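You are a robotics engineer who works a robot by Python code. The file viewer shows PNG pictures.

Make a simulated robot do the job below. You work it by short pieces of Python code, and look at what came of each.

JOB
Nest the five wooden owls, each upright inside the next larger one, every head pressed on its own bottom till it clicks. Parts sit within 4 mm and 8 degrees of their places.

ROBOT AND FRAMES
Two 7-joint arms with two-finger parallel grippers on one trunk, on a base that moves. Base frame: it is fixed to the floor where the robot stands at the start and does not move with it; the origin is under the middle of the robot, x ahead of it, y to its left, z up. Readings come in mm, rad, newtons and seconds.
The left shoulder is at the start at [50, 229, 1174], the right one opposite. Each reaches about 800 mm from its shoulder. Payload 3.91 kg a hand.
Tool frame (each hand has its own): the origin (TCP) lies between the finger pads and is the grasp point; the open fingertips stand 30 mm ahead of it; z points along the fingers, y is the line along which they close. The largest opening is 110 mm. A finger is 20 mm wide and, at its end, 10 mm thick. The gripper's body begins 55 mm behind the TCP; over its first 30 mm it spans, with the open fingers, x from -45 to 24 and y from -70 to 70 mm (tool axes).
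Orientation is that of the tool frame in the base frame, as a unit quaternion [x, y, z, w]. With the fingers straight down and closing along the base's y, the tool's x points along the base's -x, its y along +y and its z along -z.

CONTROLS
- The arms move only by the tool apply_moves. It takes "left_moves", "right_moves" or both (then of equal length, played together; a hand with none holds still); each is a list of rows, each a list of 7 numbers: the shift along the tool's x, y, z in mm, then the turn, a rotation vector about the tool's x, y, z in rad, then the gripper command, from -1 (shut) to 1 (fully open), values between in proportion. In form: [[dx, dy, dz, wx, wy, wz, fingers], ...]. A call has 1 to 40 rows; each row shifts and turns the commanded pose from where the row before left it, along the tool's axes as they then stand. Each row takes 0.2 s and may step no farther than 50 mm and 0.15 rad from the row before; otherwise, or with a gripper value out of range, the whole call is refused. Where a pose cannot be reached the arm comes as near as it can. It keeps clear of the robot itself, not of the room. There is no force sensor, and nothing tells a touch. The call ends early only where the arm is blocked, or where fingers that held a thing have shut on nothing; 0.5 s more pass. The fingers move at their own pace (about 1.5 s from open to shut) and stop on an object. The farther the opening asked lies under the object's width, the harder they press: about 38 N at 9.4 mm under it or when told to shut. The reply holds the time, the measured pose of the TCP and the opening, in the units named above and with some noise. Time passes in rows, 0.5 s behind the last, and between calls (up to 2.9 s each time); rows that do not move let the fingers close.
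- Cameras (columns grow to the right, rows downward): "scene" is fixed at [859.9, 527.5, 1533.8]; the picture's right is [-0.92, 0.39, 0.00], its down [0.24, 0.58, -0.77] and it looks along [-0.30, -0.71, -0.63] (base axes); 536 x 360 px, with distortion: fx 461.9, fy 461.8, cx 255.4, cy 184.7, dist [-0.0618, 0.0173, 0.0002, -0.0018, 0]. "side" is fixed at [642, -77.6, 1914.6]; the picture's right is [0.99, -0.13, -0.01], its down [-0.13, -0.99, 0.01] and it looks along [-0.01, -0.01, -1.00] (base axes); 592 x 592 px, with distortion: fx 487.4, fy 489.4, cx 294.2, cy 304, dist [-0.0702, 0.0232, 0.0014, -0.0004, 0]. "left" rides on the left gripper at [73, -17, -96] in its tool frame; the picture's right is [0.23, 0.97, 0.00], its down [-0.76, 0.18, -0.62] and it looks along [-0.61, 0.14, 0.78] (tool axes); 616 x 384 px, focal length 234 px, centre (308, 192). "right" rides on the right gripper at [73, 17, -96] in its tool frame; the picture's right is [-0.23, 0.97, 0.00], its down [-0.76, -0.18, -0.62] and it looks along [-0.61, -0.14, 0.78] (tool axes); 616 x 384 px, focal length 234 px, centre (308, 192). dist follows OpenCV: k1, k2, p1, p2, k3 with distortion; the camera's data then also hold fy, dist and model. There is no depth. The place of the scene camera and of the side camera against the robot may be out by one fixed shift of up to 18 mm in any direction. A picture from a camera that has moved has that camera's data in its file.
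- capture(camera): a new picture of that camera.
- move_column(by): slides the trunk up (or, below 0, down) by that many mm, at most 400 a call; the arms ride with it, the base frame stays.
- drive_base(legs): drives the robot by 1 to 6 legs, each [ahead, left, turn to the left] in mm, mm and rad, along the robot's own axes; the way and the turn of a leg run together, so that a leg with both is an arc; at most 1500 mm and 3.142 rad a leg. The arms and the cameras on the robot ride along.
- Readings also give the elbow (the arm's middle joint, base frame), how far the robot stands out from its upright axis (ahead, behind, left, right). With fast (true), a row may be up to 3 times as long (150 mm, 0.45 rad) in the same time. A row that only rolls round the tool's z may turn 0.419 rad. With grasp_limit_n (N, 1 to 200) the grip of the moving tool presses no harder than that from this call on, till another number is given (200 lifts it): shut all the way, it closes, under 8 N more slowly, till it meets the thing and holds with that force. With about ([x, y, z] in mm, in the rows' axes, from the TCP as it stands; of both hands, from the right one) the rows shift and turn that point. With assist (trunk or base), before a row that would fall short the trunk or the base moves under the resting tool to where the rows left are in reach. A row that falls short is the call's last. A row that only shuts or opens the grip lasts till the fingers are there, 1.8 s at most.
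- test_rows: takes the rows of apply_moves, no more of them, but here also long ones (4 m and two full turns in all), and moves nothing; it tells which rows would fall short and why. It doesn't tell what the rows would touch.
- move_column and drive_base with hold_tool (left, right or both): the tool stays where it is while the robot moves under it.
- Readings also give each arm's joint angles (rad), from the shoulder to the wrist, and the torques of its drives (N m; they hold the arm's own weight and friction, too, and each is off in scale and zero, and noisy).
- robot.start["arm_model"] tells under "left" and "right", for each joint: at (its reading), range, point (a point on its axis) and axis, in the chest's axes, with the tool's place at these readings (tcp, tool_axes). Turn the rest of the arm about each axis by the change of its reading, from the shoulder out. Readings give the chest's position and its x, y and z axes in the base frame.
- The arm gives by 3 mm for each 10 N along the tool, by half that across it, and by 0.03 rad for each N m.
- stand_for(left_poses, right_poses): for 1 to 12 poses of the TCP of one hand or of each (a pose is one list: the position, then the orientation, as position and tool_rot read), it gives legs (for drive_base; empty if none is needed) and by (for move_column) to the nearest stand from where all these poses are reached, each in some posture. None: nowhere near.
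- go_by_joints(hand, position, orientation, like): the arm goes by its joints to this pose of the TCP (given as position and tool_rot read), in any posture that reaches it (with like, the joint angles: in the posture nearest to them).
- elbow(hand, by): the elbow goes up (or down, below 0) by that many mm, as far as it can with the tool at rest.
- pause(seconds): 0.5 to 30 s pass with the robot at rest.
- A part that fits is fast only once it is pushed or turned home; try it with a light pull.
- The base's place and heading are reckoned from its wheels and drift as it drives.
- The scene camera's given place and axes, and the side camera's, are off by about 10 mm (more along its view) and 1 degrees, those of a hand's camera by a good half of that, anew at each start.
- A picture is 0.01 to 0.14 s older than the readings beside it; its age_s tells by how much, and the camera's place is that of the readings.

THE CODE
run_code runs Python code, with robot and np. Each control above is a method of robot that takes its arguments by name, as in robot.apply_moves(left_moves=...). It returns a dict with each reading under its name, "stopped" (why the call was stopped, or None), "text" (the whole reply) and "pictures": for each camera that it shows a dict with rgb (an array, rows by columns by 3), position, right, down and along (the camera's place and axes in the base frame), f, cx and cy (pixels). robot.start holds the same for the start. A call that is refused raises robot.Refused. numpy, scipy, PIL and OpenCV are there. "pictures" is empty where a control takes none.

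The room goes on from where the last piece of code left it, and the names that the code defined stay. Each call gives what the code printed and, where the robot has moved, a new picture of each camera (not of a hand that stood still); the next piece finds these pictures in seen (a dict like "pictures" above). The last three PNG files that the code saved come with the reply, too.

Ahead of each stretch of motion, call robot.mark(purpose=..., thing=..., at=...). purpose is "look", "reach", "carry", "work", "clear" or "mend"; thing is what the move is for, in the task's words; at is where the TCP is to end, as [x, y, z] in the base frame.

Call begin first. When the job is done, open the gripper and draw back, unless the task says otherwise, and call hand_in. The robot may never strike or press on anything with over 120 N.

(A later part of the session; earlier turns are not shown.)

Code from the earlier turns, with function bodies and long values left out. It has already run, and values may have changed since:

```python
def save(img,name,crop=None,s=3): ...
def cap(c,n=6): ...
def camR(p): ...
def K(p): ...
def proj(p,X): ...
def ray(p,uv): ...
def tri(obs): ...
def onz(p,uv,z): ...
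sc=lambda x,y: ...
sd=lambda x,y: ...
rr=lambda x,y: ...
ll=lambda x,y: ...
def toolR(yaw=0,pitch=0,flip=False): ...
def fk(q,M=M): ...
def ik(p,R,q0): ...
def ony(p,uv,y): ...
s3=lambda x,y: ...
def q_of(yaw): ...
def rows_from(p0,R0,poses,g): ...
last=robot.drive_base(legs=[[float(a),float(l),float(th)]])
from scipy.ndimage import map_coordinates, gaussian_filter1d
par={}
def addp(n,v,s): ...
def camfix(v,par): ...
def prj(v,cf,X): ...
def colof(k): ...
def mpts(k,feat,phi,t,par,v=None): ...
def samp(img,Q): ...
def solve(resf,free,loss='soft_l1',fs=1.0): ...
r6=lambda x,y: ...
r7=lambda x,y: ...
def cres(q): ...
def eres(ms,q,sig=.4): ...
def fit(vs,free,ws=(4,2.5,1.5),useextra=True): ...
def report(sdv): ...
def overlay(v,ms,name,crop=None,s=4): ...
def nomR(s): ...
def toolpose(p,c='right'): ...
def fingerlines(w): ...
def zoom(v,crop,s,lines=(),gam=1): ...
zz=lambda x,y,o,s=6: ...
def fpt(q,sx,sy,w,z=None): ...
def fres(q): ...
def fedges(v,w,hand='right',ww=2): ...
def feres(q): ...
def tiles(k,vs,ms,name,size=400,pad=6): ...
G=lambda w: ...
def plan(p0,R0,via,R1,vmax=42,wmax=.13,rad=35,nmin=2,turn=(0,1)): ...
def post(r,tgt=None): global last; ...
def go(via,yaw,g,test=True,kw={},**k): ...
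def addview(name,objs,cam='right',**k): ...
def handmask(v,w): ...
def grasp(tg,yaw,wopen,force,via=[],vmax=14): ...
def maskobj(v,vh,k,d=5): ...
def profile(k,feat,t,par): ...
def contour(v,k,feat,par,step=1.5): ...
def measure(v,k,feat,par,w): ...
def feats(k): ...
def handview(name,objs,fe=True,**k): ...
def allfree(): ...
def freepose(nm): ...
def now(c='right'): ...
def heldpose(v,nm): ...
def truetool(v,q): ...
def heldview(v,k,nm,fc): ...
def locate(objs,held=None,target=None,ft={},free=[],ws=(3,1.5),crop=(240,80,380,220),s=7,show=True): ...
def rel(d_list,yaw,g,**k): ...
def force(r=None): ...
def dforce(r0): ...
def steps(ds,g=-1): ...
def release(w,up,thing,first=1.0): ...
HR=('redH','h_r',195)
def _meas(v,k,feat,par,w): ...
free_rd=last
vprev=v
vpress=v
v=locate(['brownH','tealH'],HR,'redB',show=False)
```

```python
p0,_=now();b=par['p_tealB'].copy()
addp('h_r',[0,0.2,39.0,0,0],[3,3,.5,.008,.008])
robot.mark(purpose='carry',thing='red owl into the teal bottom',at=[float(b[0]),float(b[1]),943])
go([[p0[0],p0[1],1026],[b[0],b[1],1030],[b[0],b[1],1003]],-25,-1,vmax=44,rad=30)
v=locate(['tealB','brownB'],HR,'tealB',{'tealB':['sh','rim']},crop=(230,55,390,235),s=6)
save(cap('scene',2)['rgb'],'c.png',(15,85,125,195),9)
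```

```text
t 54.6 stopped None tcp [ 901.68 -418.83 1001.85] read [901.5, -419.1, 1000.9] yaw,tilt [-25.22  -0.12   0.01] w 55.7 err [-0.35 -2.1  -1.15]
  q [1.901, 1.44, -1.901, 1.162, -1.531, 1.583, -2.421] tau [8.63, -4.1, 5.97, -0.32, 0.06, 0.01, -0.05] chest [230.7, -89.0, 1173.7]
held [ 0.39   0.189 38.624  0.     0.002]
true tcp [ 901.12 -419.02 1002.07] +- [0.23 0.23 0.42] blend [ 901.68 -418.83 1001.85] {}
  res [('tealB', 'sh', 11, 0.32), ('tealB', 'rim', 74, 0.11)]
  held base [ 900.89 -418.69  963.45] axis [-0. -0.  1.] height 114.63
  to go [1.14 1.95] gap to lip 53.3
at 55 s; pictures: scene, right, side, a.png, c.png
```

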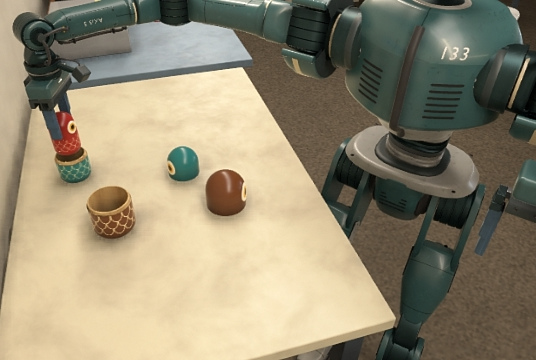

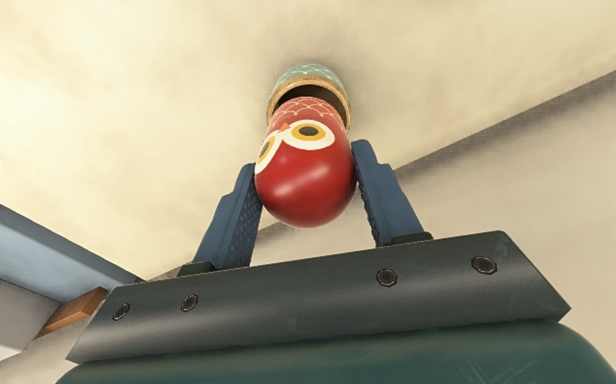

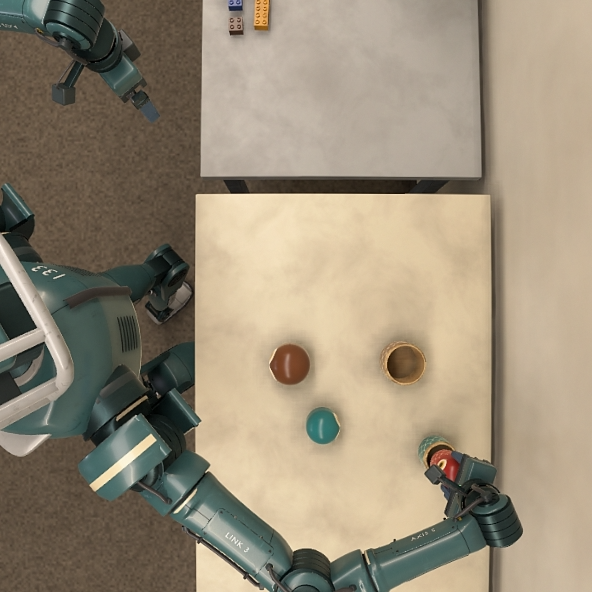

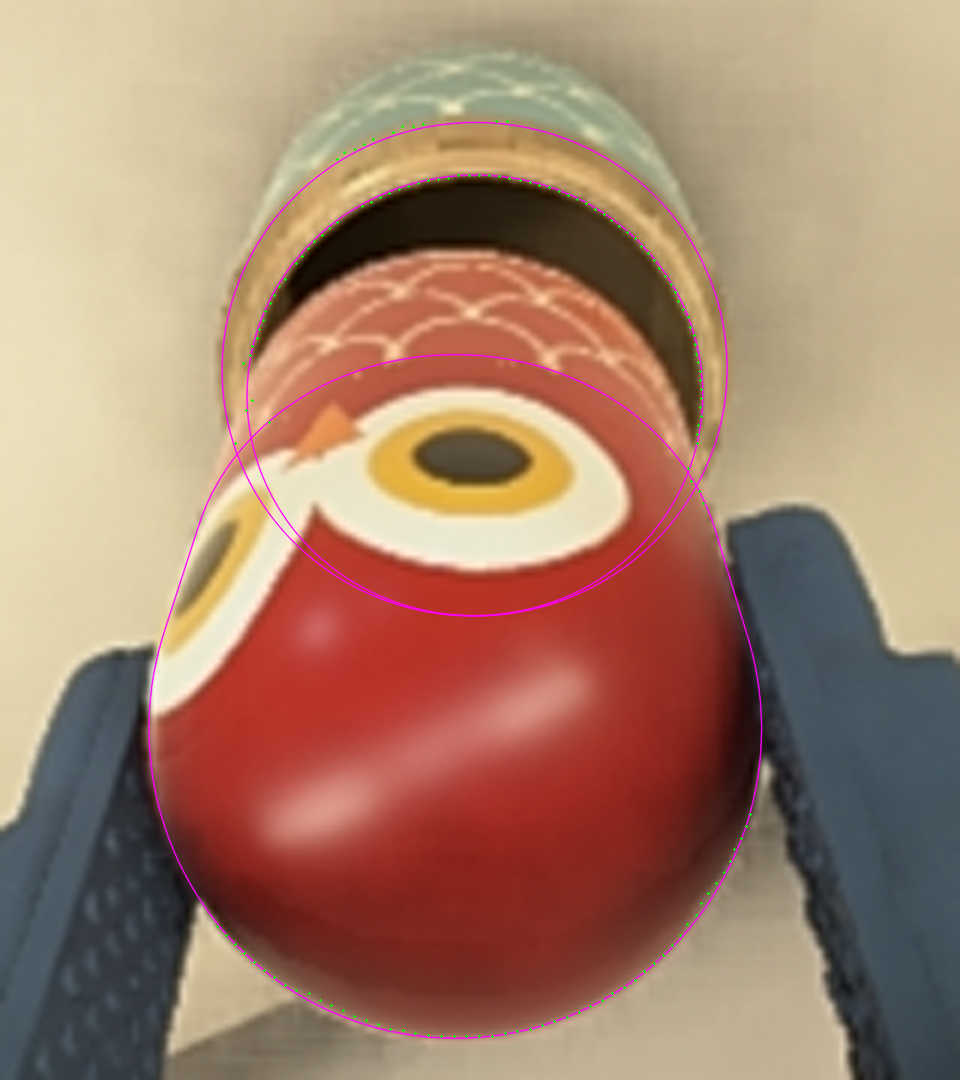

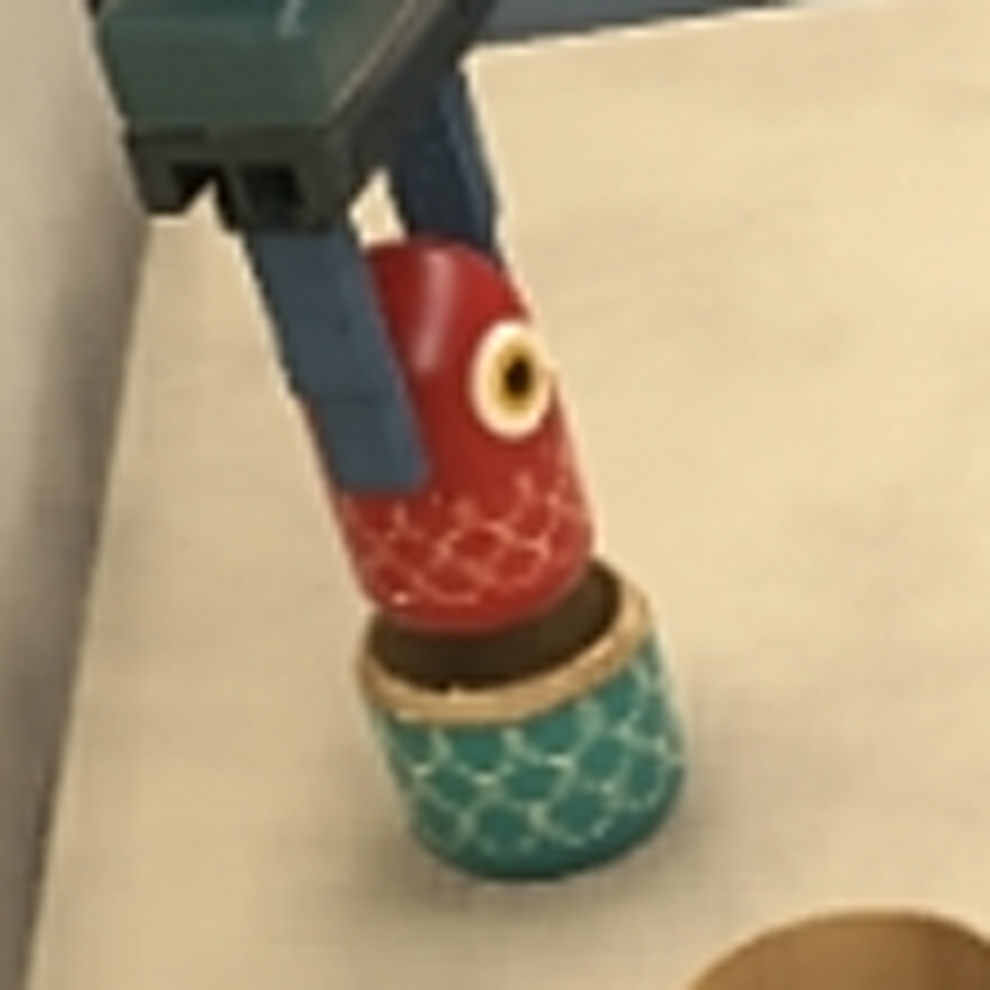

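```python
free_rd=last
rel([[1.0,1.9,-7],[1.0,1.9,-59]],-25.22,-1,vmax=10,rad=3)
print('push',dforce(free_rd))
v=locate(['tealB'],HR,'tealB',{'tealB':['sh']},crop=(230,65,390,235),s=6)
save(cap('scene',2)['rgb'],'c.png',(15,85,125,195),9)
```

```text
t 56.7 stopped None tcp [ 903.51 -416.98  943.39] read [902.6, -417.0, 943.3] yaw,tilt [-25.22  -0.11   0.01] w 55.7 err [ 0.83 -0.05  0.54]
  q [1.758, 1.424, -1.941, 1.148, -1.47, 1.408, -2.426] tau [8.01, -2.65, 5.6, -0.97, 0.13, -0.13, -0.04] chest [230.6, -89.1, 1173.7]
push [-0.4 -2.3 -0.5]
held [ 0.493  0.31  38.253  0.001  0.003]
true tcp [ 904.27 -415.53  942.09] +- [0.22 0.2  0.56] blend [ 903.51 -416.98  943.39] {}
  res [('tealB', 'sh', 35, 0.43)]
  held base [ 903.99 -415.    903.84] axis [ 0.001 -0.002  1.   ] height 55.02
  to go [-1.97 -1.74] gap to lip -6.31
at 57 s; pictures: scene, right, side, a.png, c.png
```

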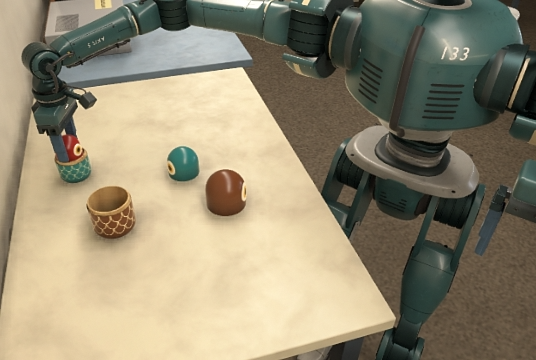

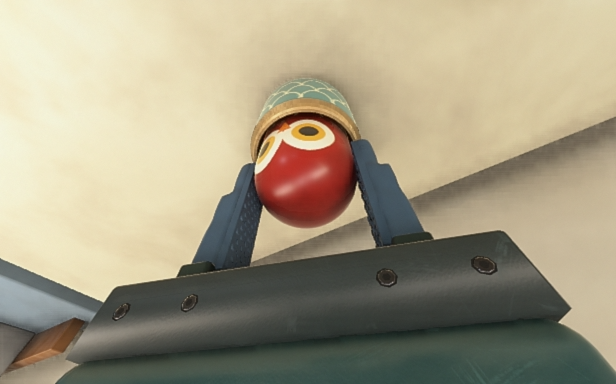

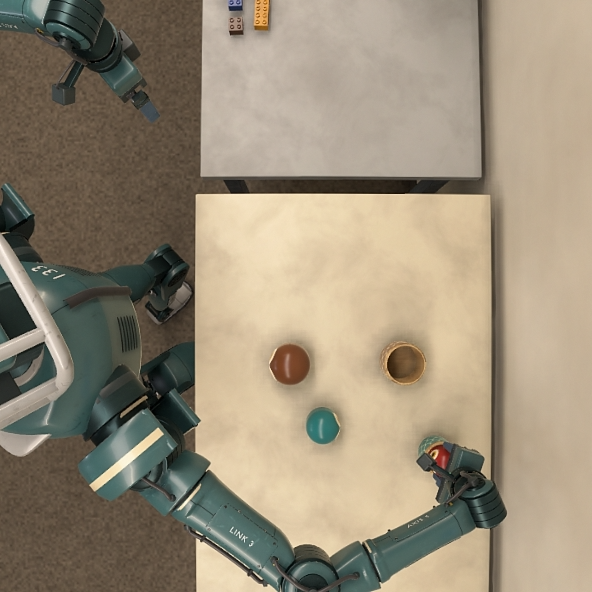

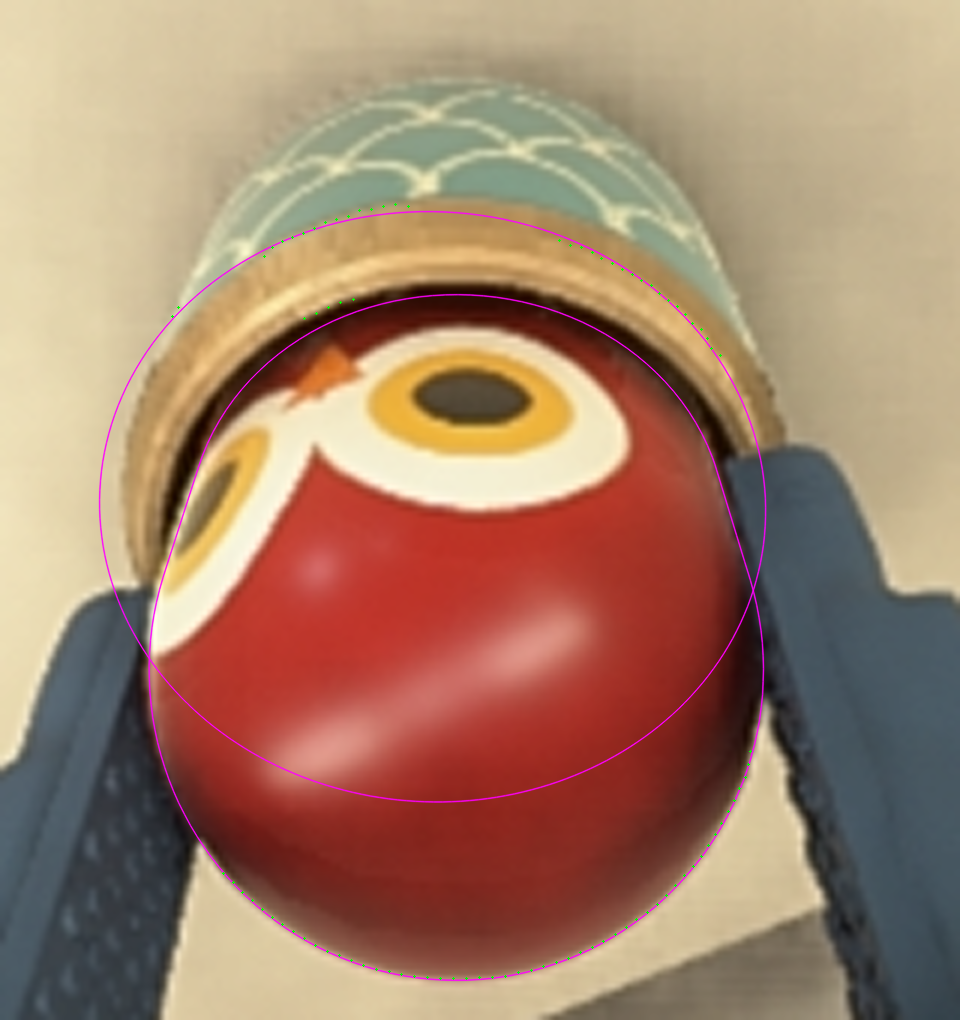

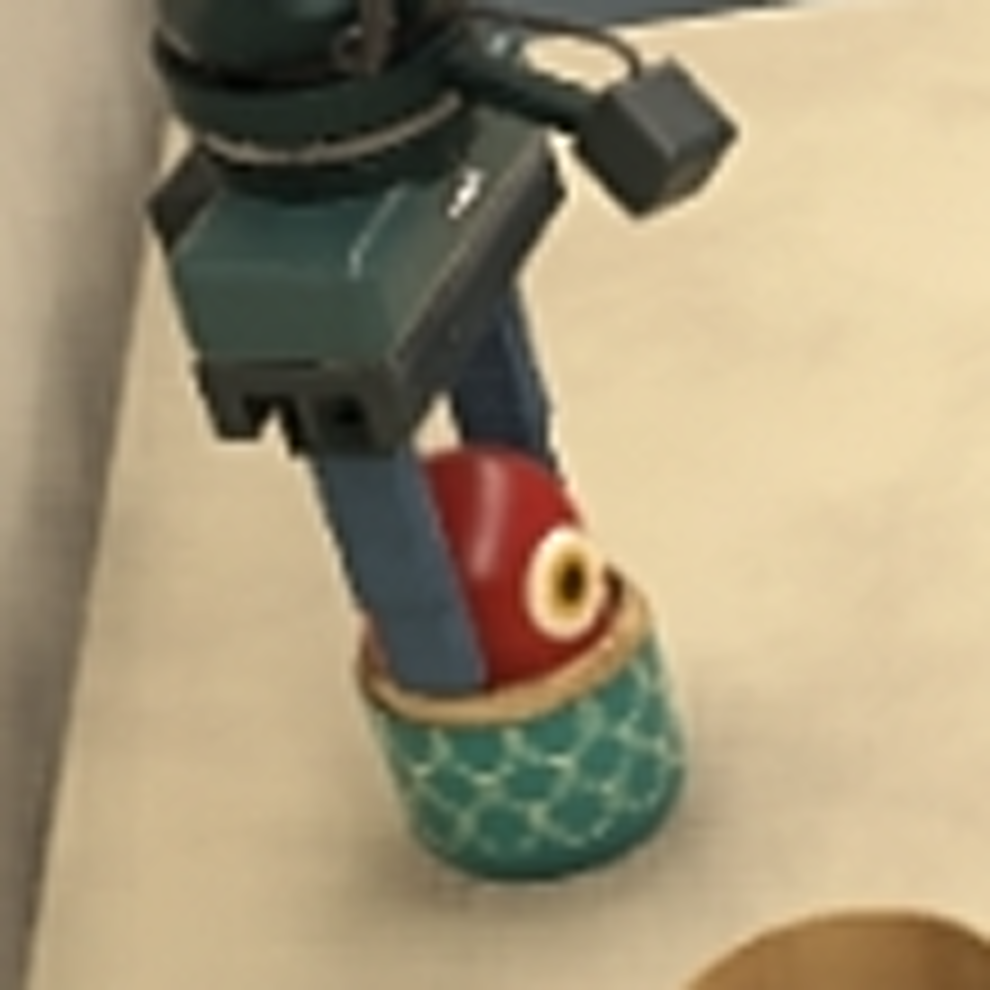

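```python
_meas3=measure
SHW={'blue':[1,-.1,-.9],'red':[-.5,1.3,-.8],'teal':[1.1,-.5,-.6],'brown':[-.2,1.3,-1.0]}
def measure(v,k,feat,par,w):
    if feat!='sh': return _meas3(v,k,feat,par,w)
    ph,t,U,N=contour(v,k,feat,par);img=v['p']['f32'];H,W=img.shape[:2]
    X=mpts(k,feat,ph,t,par,v);rad=X-X.mean(0);rad/=np.linalg.norm(rad,axis=1,keepdims=True);d=camfix(v,par)[0]-X;d/=np.linalg.norm(d,axis=1,keepdims=True)
    s=np.arange(-w-3,w+3.01,.125);C=samp(img,U[:,None]+N[:,None]*s[None,:,None]);Gd=gaussian_filter1d(C,5,axis=1,order=1)*8
    g=-Gd@np.array(SHW[colof(k)]);g[:,np.abs(s)>w]=-1e3;i=g.argmax(1);E=U+N*s[i][:,None]
    ok=(g.max(1)>8)&(np.abs(s[i])<w-.2)&((rad*d).sum(1)>.04)&(E[:,0]>3)&(E[:,0]<W-4)&(E[:,1]>3)&(E[:,1]<H-4)
    if 'mask' in v: ok&=~v['mask'][np.clip(E[:,1].round().astype(int),0,H-1),np.clip(E[:,0].round().astype(int),0,W-1)]
    return dict(v=v,k=k,feat=feat,ph=ph[ok],t=t[ok],E=E[ok],N=-N[ok])
v=locate(['tealB'],HR,'tealB',{'tealB':['sh']},ws=(5,2,1.5),show=False)
release(70,48,'red owl',first=-1.2)
v=locate(['tealB'],None,None,{'tealB':['sh']},ws=(5,2,1.5),crop=(240,50,380,200),s=6);vtealB=v
h=par['p_tealH'];p0,_=now()
robot.mark(purpose='reach',thing='teal head',at=[float(h[0]),float(h[1]),900])
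go([[h[0],h[1],998],[h[0],h[1],957]],-20,G(92),vmax=42,rad=45)
v=locate(['tealH','brownB','tealB'],ft={'tealB':['sh']},show=False);overlay(v,v['ms'],'b.png',None,2)
```

```text
held [ 0.539  0.31  38.208  0.001  0.003]
true tcp [ 903.15 -417.93  943.24] +- [0.19 0.19 0.46] blend [ 903.51 -416.98  943.39] {}
  res [('tealB', 'sh', 63, 0.07)]
  held base [ 902.82 -417.42  905.03] axis [ 0.001 -0.     1.   ] height 56.21
  to go [-0.79  0.69] gap to lip -5.12
t 58.6 stopped None tcp [ 903.3  -415.64  992.1 ] read [902.7, -416.4, 992.3] yaw,tilt [-25.17   0.24   0.31] w 70.0 err [-0.22  1.34  0.71]
  q [1.84, 1.431, -1.868, 1.152, -1.518, 1.56, -2.423] tau [7.44, -3.51, 5.28, -0.26, 0.06, -0.1, 0.03] chest [230.6, -89.0, 1173.7]
true tcp [ 902.83 -416.73  992.13] +- [0.23 0.23 0.54] blend [ 903.3  -415.64  992.1 ] {}
  res [('tealB', 'sh', 55, 0.07)]
t 60.9 stopped None tcp [ 667.   -326.    955.18] read [666.5, -325.7, 956.1] yaw,tilt [-19.94  -0.27  -0.19] w 92.1 err [-1.69 -1.9  -1.82]
  q [1.888, 1.967, -1.923, 2.318, -1.705, 1.609, -1.862] tau [1.24, -2.73, 5.09, 0.4, 0.04, -0.11, -0.08] chest [231.3, -89.5, 1174.3]
true tcp [ 666.89 -326.13  957.17] +- [0.13 0.21 0.15] blend [ 667.   -326.    955.18] {}
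  res [('tealH', 'sil', 115, 0.25), ('brownB', 'sil', 32, 0.56), ('brownB', 'rim', 86, 0.16), ('brownB', 'sh', 25, 0.13)]
at 61 s; pictures: scene, right, side, a.png, b.png
```

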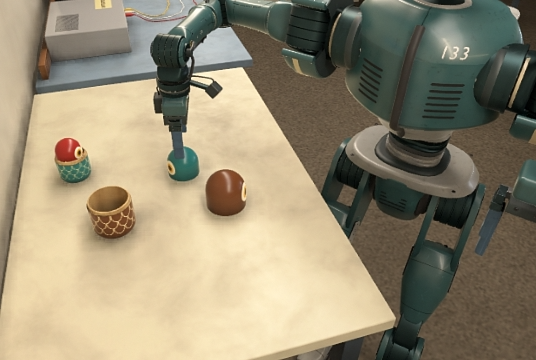

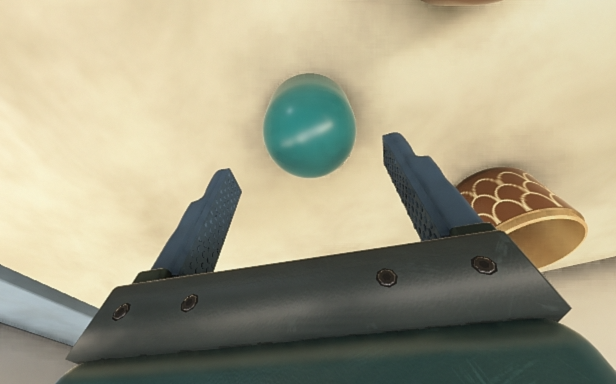

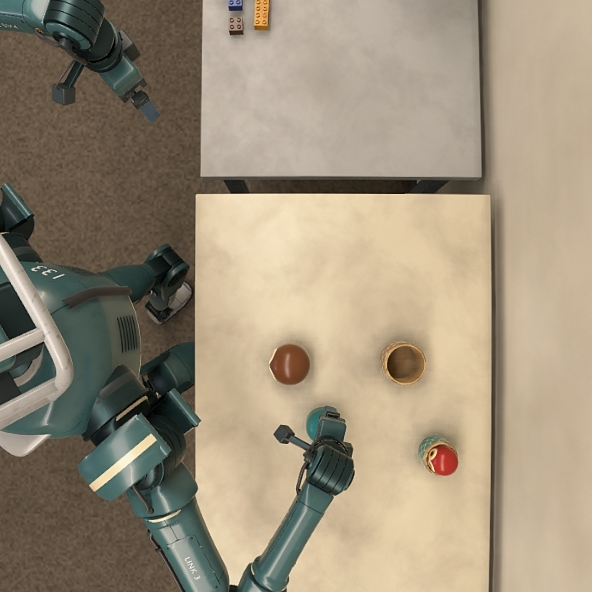

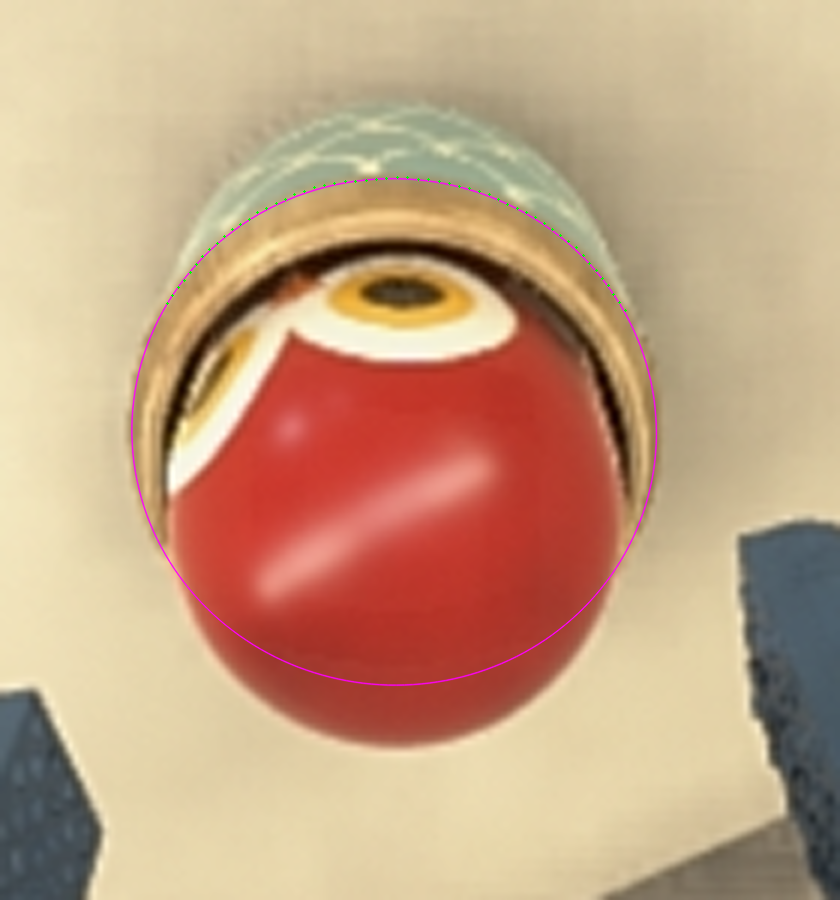

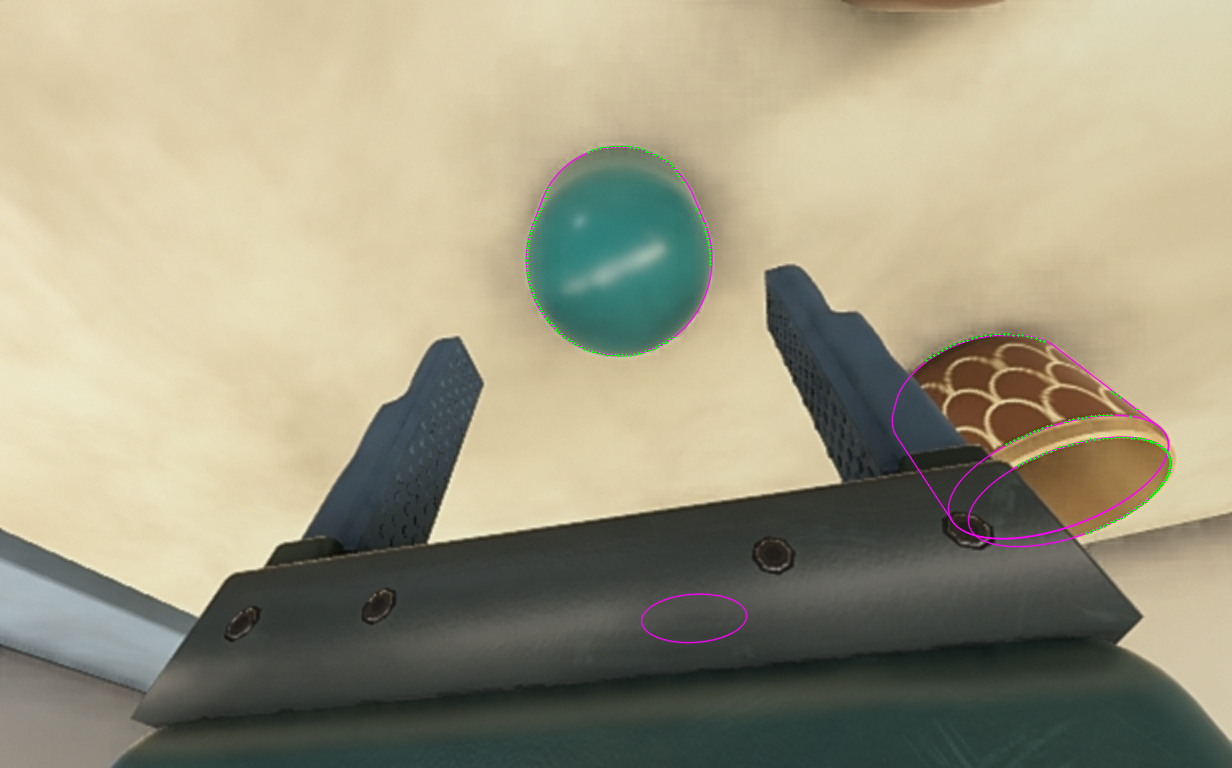

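```python
grasp([*par['p_tealH'],899.3],-20,92,200)
v=locate(['brownB'],show=False)
addp('h_t',[0,0,now()[0][2]-par['zt'][0],0,0],[3,3,1,.005,.005]);HT=('tealH','h_t',15)
vh=heldview(v,*HT);m_,s_=fit([vh],['h_t'],(6,3,1.5),False);print(par['h_t'],s_,np.median(np.abs(eres(m_,par,1))));overlay(vh,m_,'a.png',(220,75,400,245),6)
```

```text
t 63.5 stopped None tcp [ 671.1  -324.44  899.18] read [671.3, -324.9, 899.6] yaw,tilt [-19.93   0.13  -0.02] w 69.5 err [ 2.42 -0.33 -0.12]
  q [1.833, 1.925, -2.098, 2.26, -1.82, 1.415, -1.852] tau [1.67, -2.04, 5.05, 1.11, 0.01, -0.06, -0.02] chest [231.4, -89.5, 1174.2]
true tcp [ 671.75 -324.2   899.31] +- [0.25 0.32 0.21] blend [ 671.1  -324.44  899.18] {}
  res [('brownB', 'sil', 34, 0.18), ('brownB', 'rim', 21, 0.17), ('brownB', 'sh', 18, 0.19)]
[ 1.86   0.393 50.556 -0.     0.003] {'h_t': array([0.107, 0.089, 0.143, 0.004, 0.004])} 0.1792430426245856
at 64 s; pictures: scene, right, side, a.png
```

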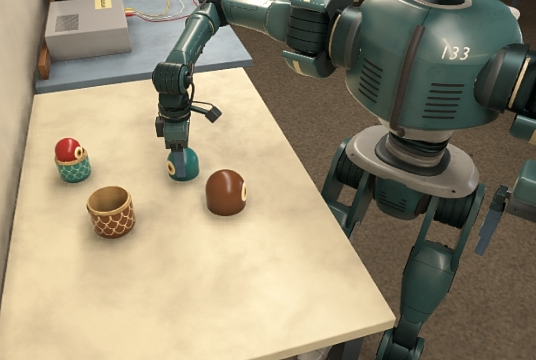

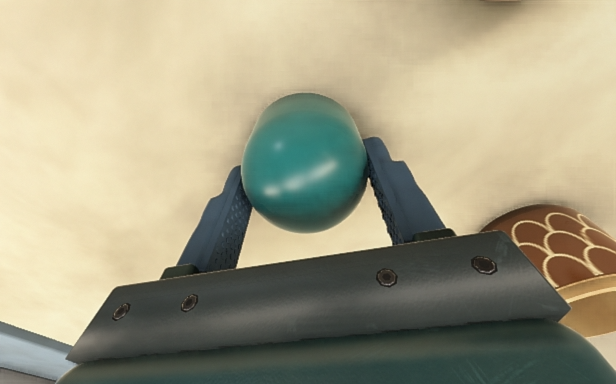

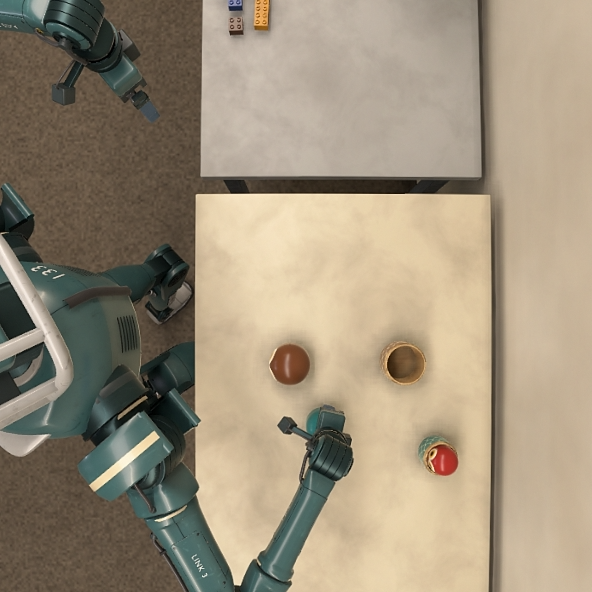

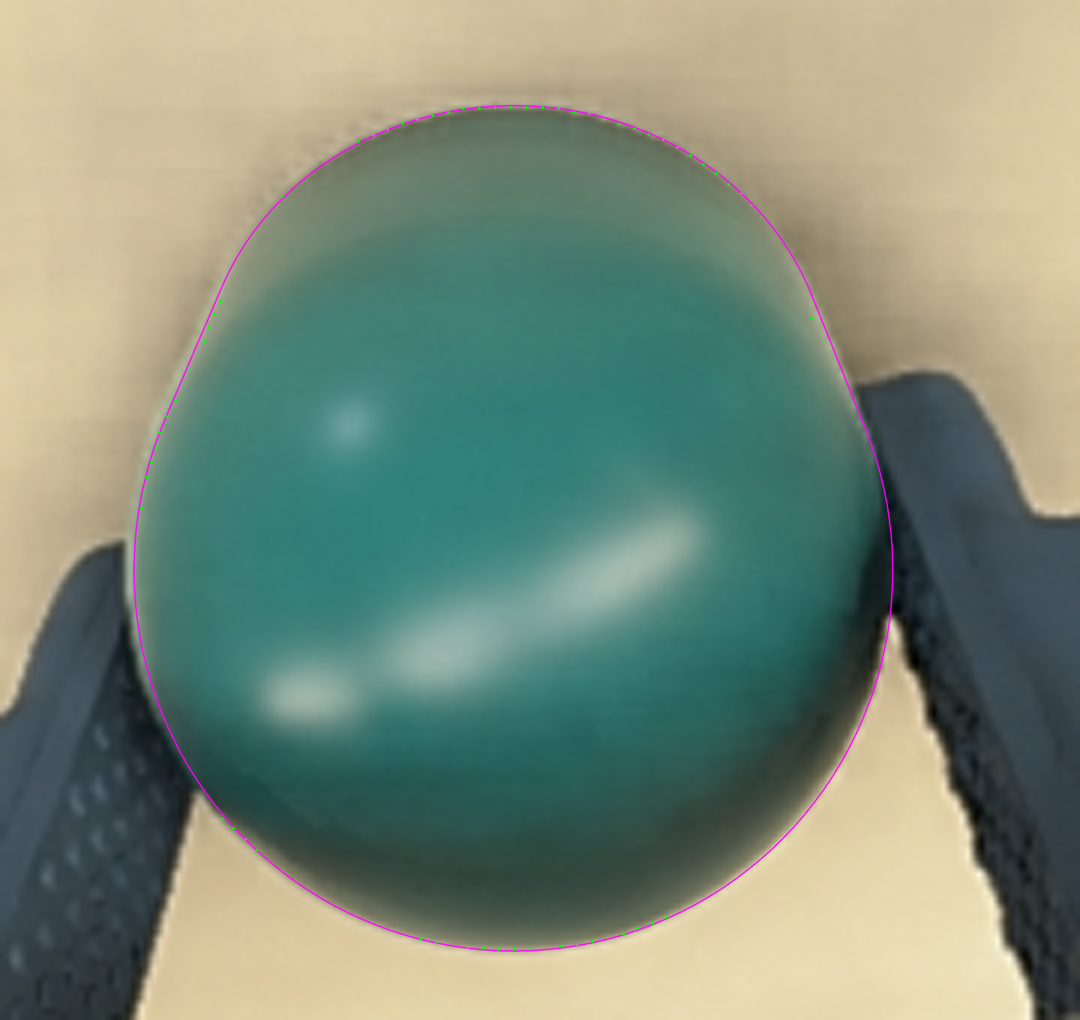

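```python
p0,_=now();b=par['p_tealB']+np.array([2.2,-.4])
addp('h_t',[2.0,0.15,50.5,0,0],[.3,.1,.3,.003,.003])
robot.mark(purpose='carry',thing='teal head onto the teal bottom',at=[float(b[0]),float(b[1]),961])
go([[p0[0],p0[1],1008],[b[0],b[1],1014],[b[0],b[1],971]],-25,-1,vmax=38,rad=24)
v=locate(['tealB'],HT,'tealB',{'tealB':['sh']},ws=(5,2,1.5),crop=(220,55,400,245),s=6)
save(cap('scene',2)['rgb'],'c.png',(15,85,125,195),9)
```

```text
t 67.2 stopped None tcp [ 903.25 -418.08  970.52] read [904.0, -417.8, 970.6] yaw,tilt [-24.85   0.05   0.12] w 69.5 err [-0.98 -0.95 -0.48]
  q [1.728, 1.435, -1.81, 1.148, -1.513, 1.506, -2.435] tau [8.21, -1.43, 5.67, -0.43, 0.01, 0.0, -0.05] chest [231.4, -89.5, 1174.6]
held [ 1.78  -0.119 51.216 -0.    -0.004]
true tcp [ 902.86 -418.09  971.77] +- [0.22 0.21 0.55] blend [ 903.25 -418.08  970.52] {}
  res [('tealB', 'sh', 50, 0.08)]
  held base [ 901.24 -417.39  920.56] axis [-0.003 -0.001  1.   ] height 71.74
  to go [0.79 0.66] gap to lip 10.41
at 67 s; pictures: scene, right, side, a.png, c.png
```

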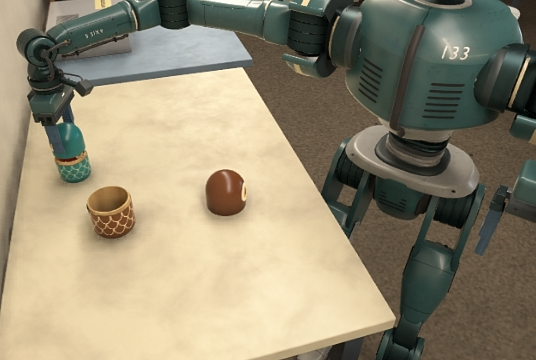

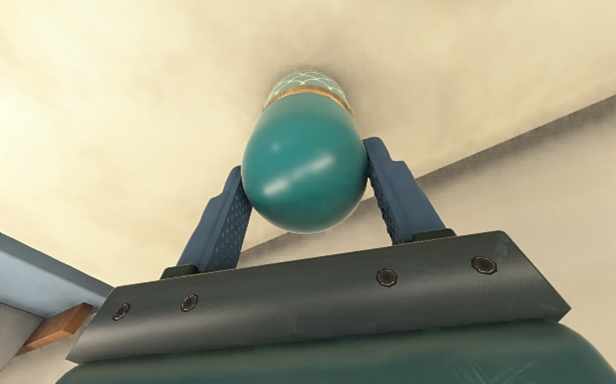

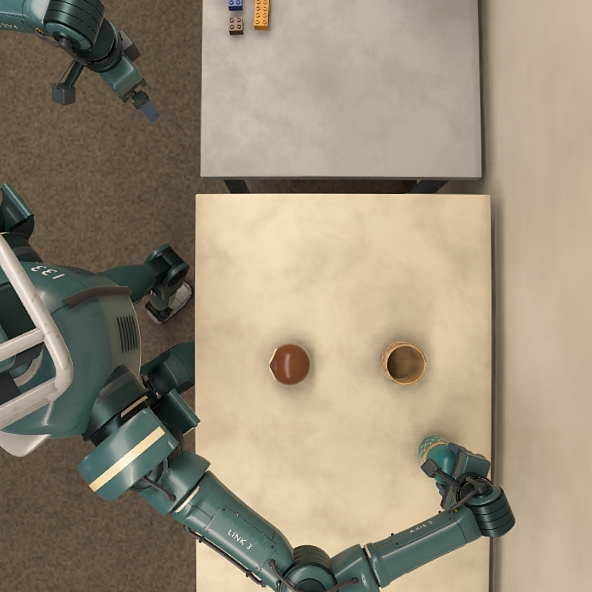

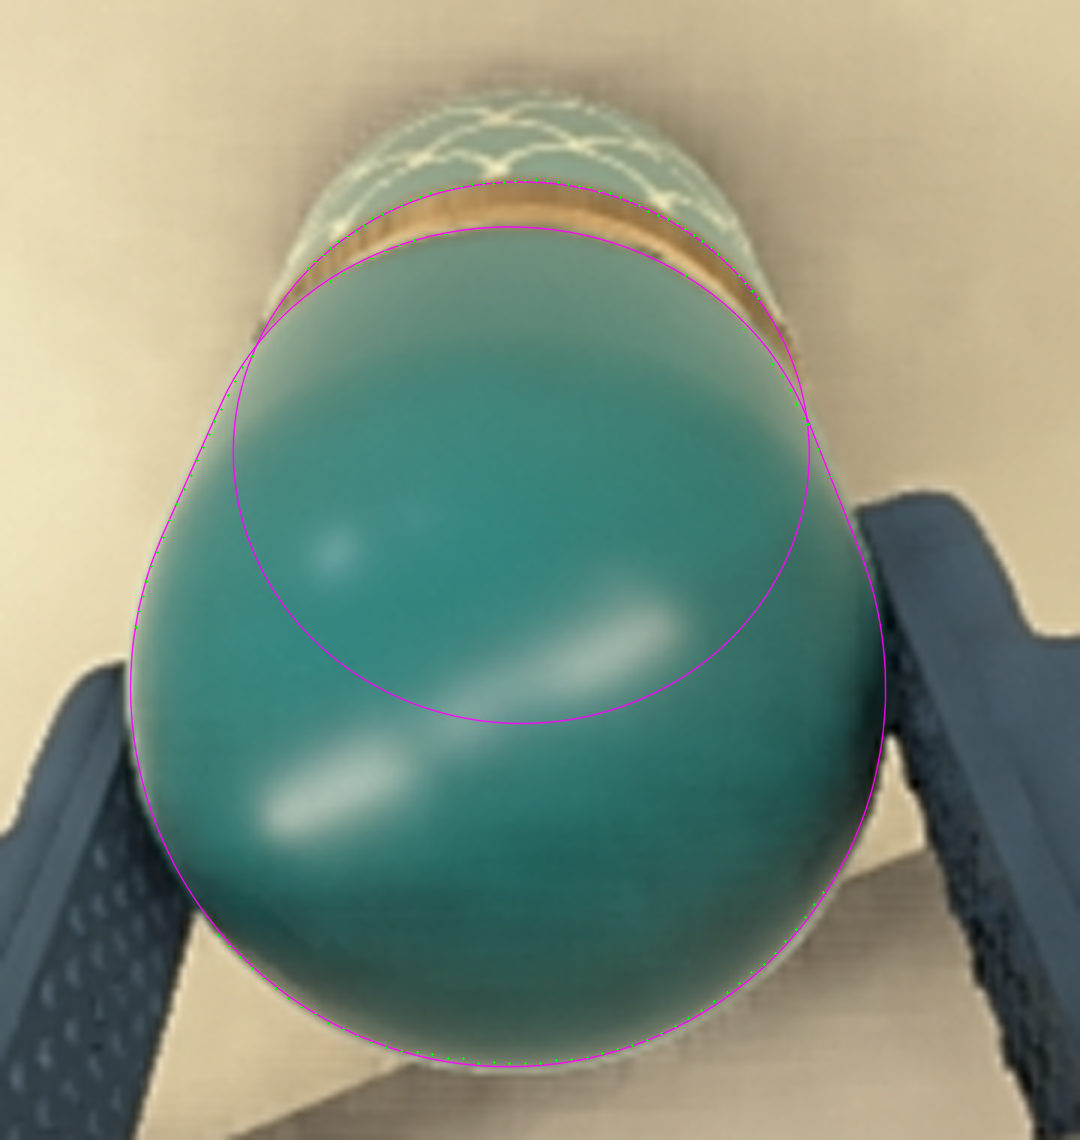

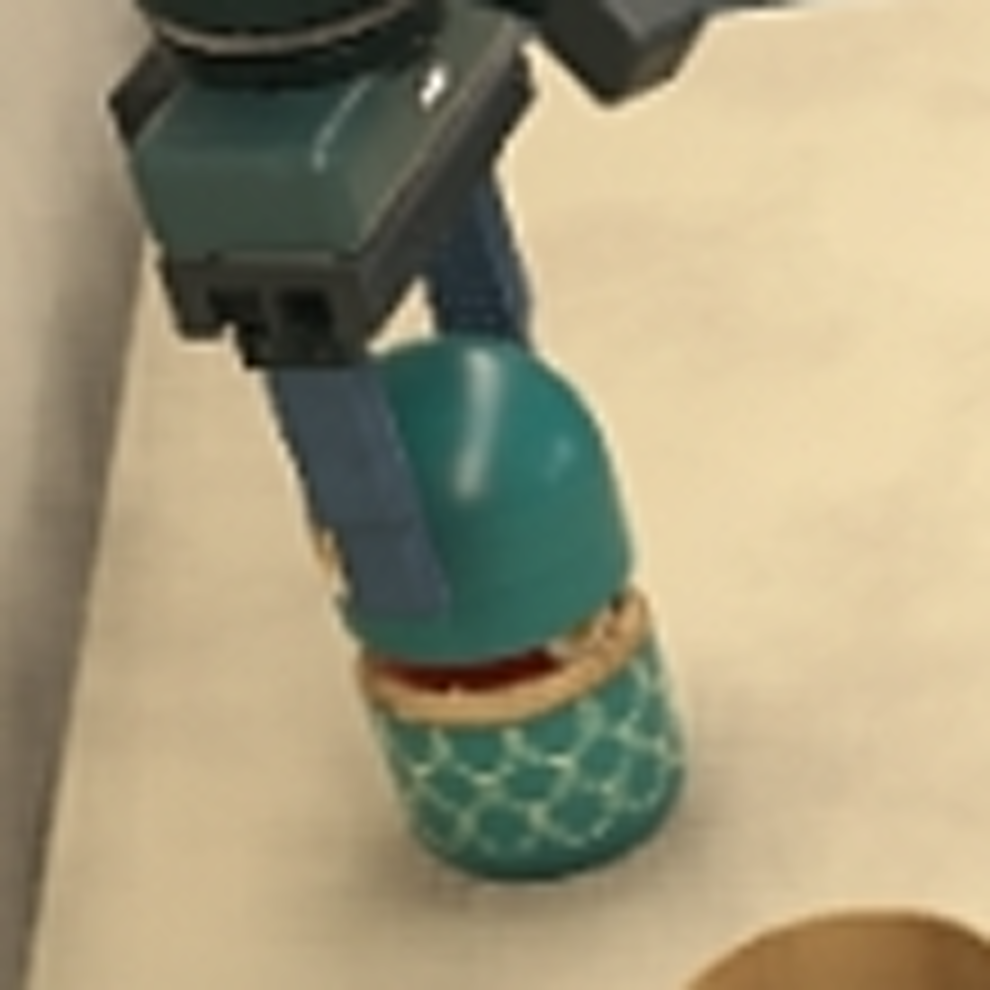

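```python
free_rd=last
robot.mark(purpose='work',thing='press the teal head on its bottom',at=[904,-417.5,954])
steps([[.3,.3,-1.5],[.3,.3,-3],[0,0,-3],[0,0,-2.5],[0,0,-2],[0,0,-2],[0,0,-2],[0,0,-2]])
print('push',dforce(free_rd))
v=handview('t1',[],fe=False)
save(v['p']['rgb'],'b.png',(220,55,400,245),6);save(cap('scene',2)['rgb'],'c.png',(15,85,125,195),9)
```

```text
t 69.0 stopped None tcp [ 903.47 -416.42  953.06] read [903.9, -416.5, 952.6] yaw,tilt [-24.88   0.21   0.15] w 69.4 
  q [1.688, 1.428, -1.822, 1.145, -1.497, 1.457, -2.433] tau [7.04, -1.93, 5.29, -0.63, 0.21, -0.03, -0.09] chest [231.6, -89.6, 1174.5]
push [ 1.3  0.6 -3.5]
at 69 s; pictures: scene, right, side, b.png, c.png
```

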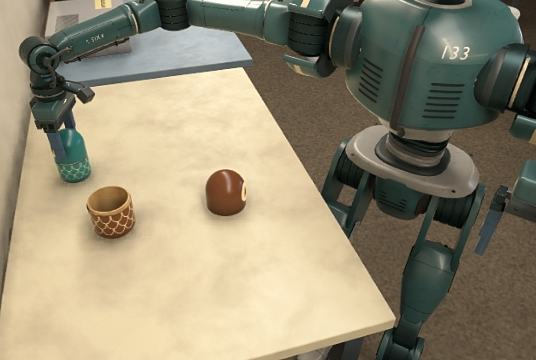

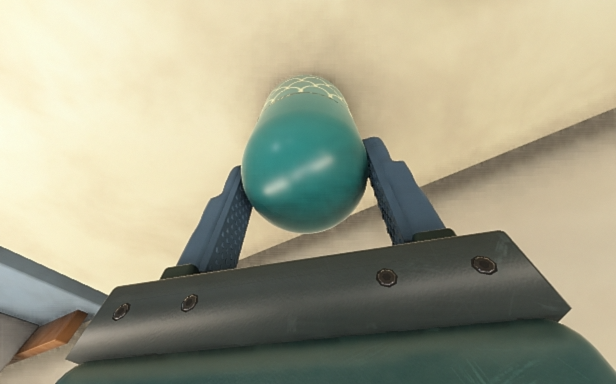

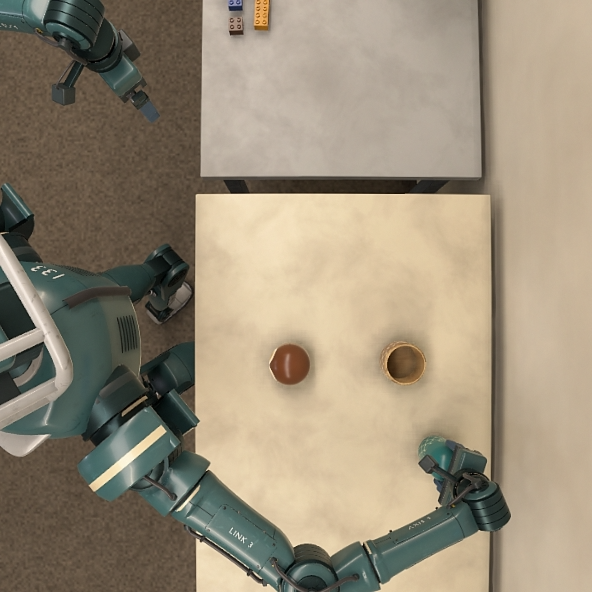

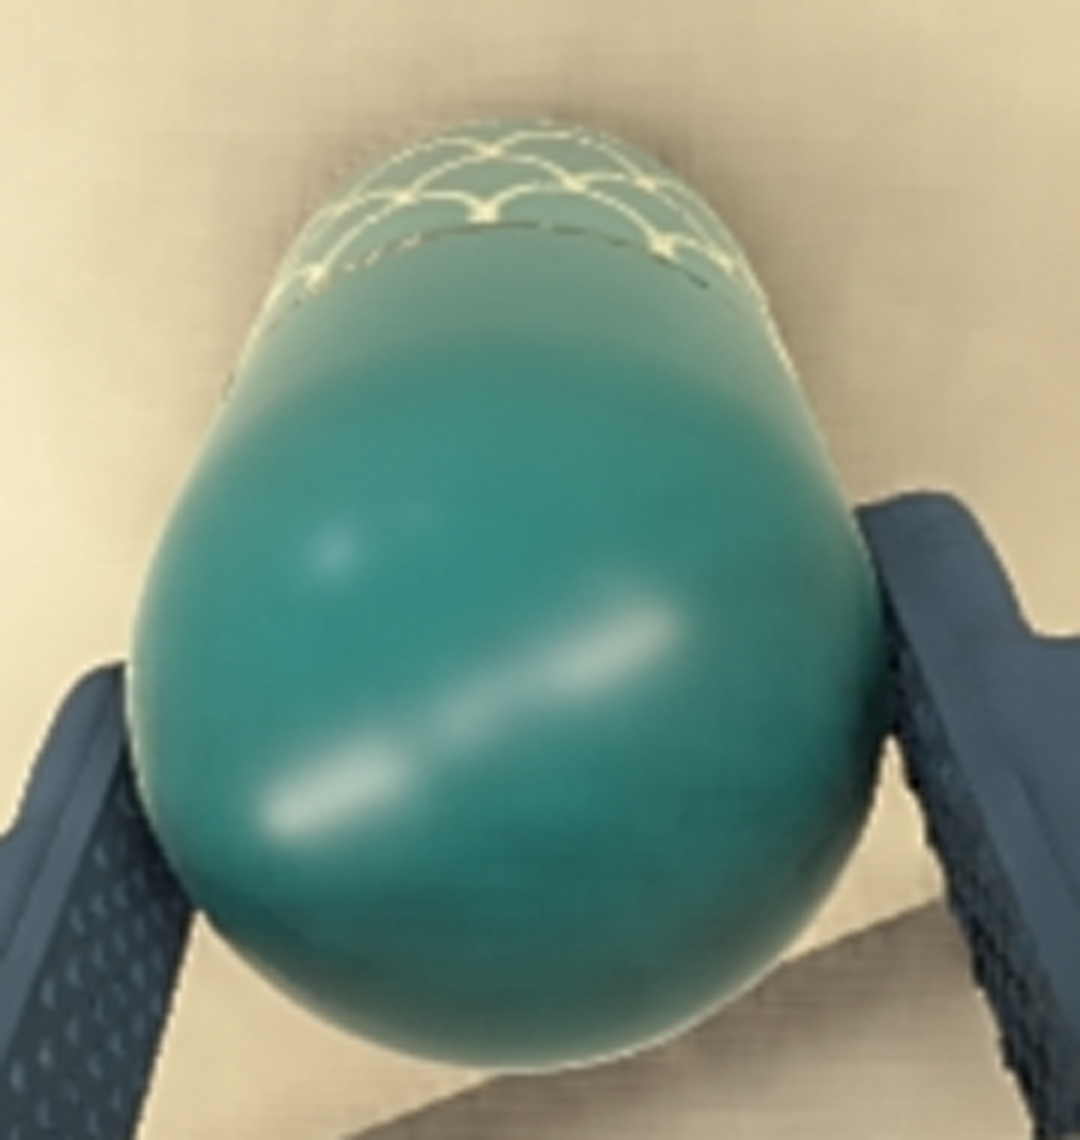

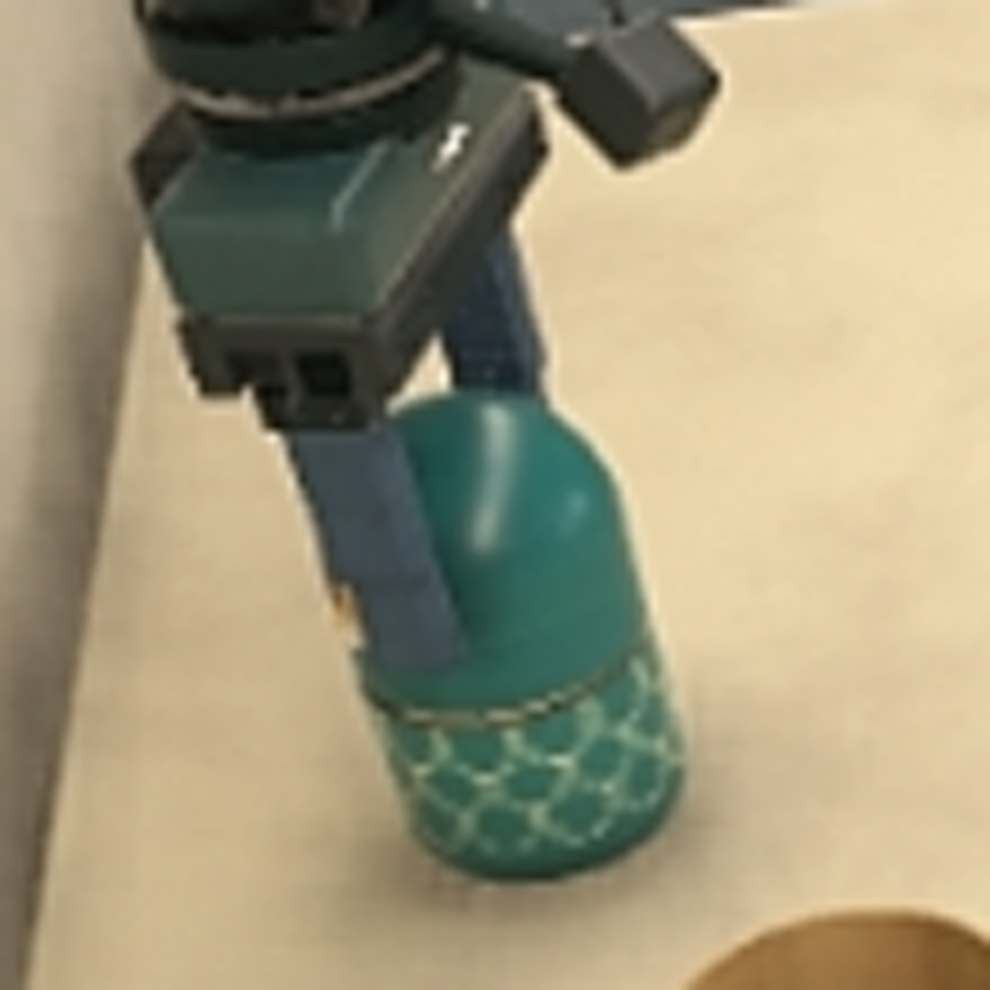

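```python
vprev=v
steps([[0,0,-2],[0,0,-2.5],[0,0,-2.5],[0,0,-2],[0,0,-1.5],[0,0,-1.5]])
print('push',dforce(free_rd))
v=handview('t2',[],fe=False)
save(np.hstack([vprev['p']['rgb'][65:240,235:375],v['p']['rgb'][65:240,235:375]]),'b.png',None,5);sp=cap('scene',2);save(sp['rgb'],'c.png',(15,85,125,195),9)
```

```text
t 70.5 stopped None tcp [ 904.48 -417.2   950.28] read [903.7, -416.8, 950.9] yaw,tilt [-25.09  -0.52   0.08] w 69.0 
  q [1.674, 1.426, -1.82, 1.141, -1.496, 1.436, -2.429] tau [0.09, -2.75, 0.45, 0.88, 0.8, -0.73, -0.12] chest [227.9, -87.6, 1174.0]
push [  3.4   3.8 -25. ]
at 71 s; pictures: scene, side, b.png, c.png
```

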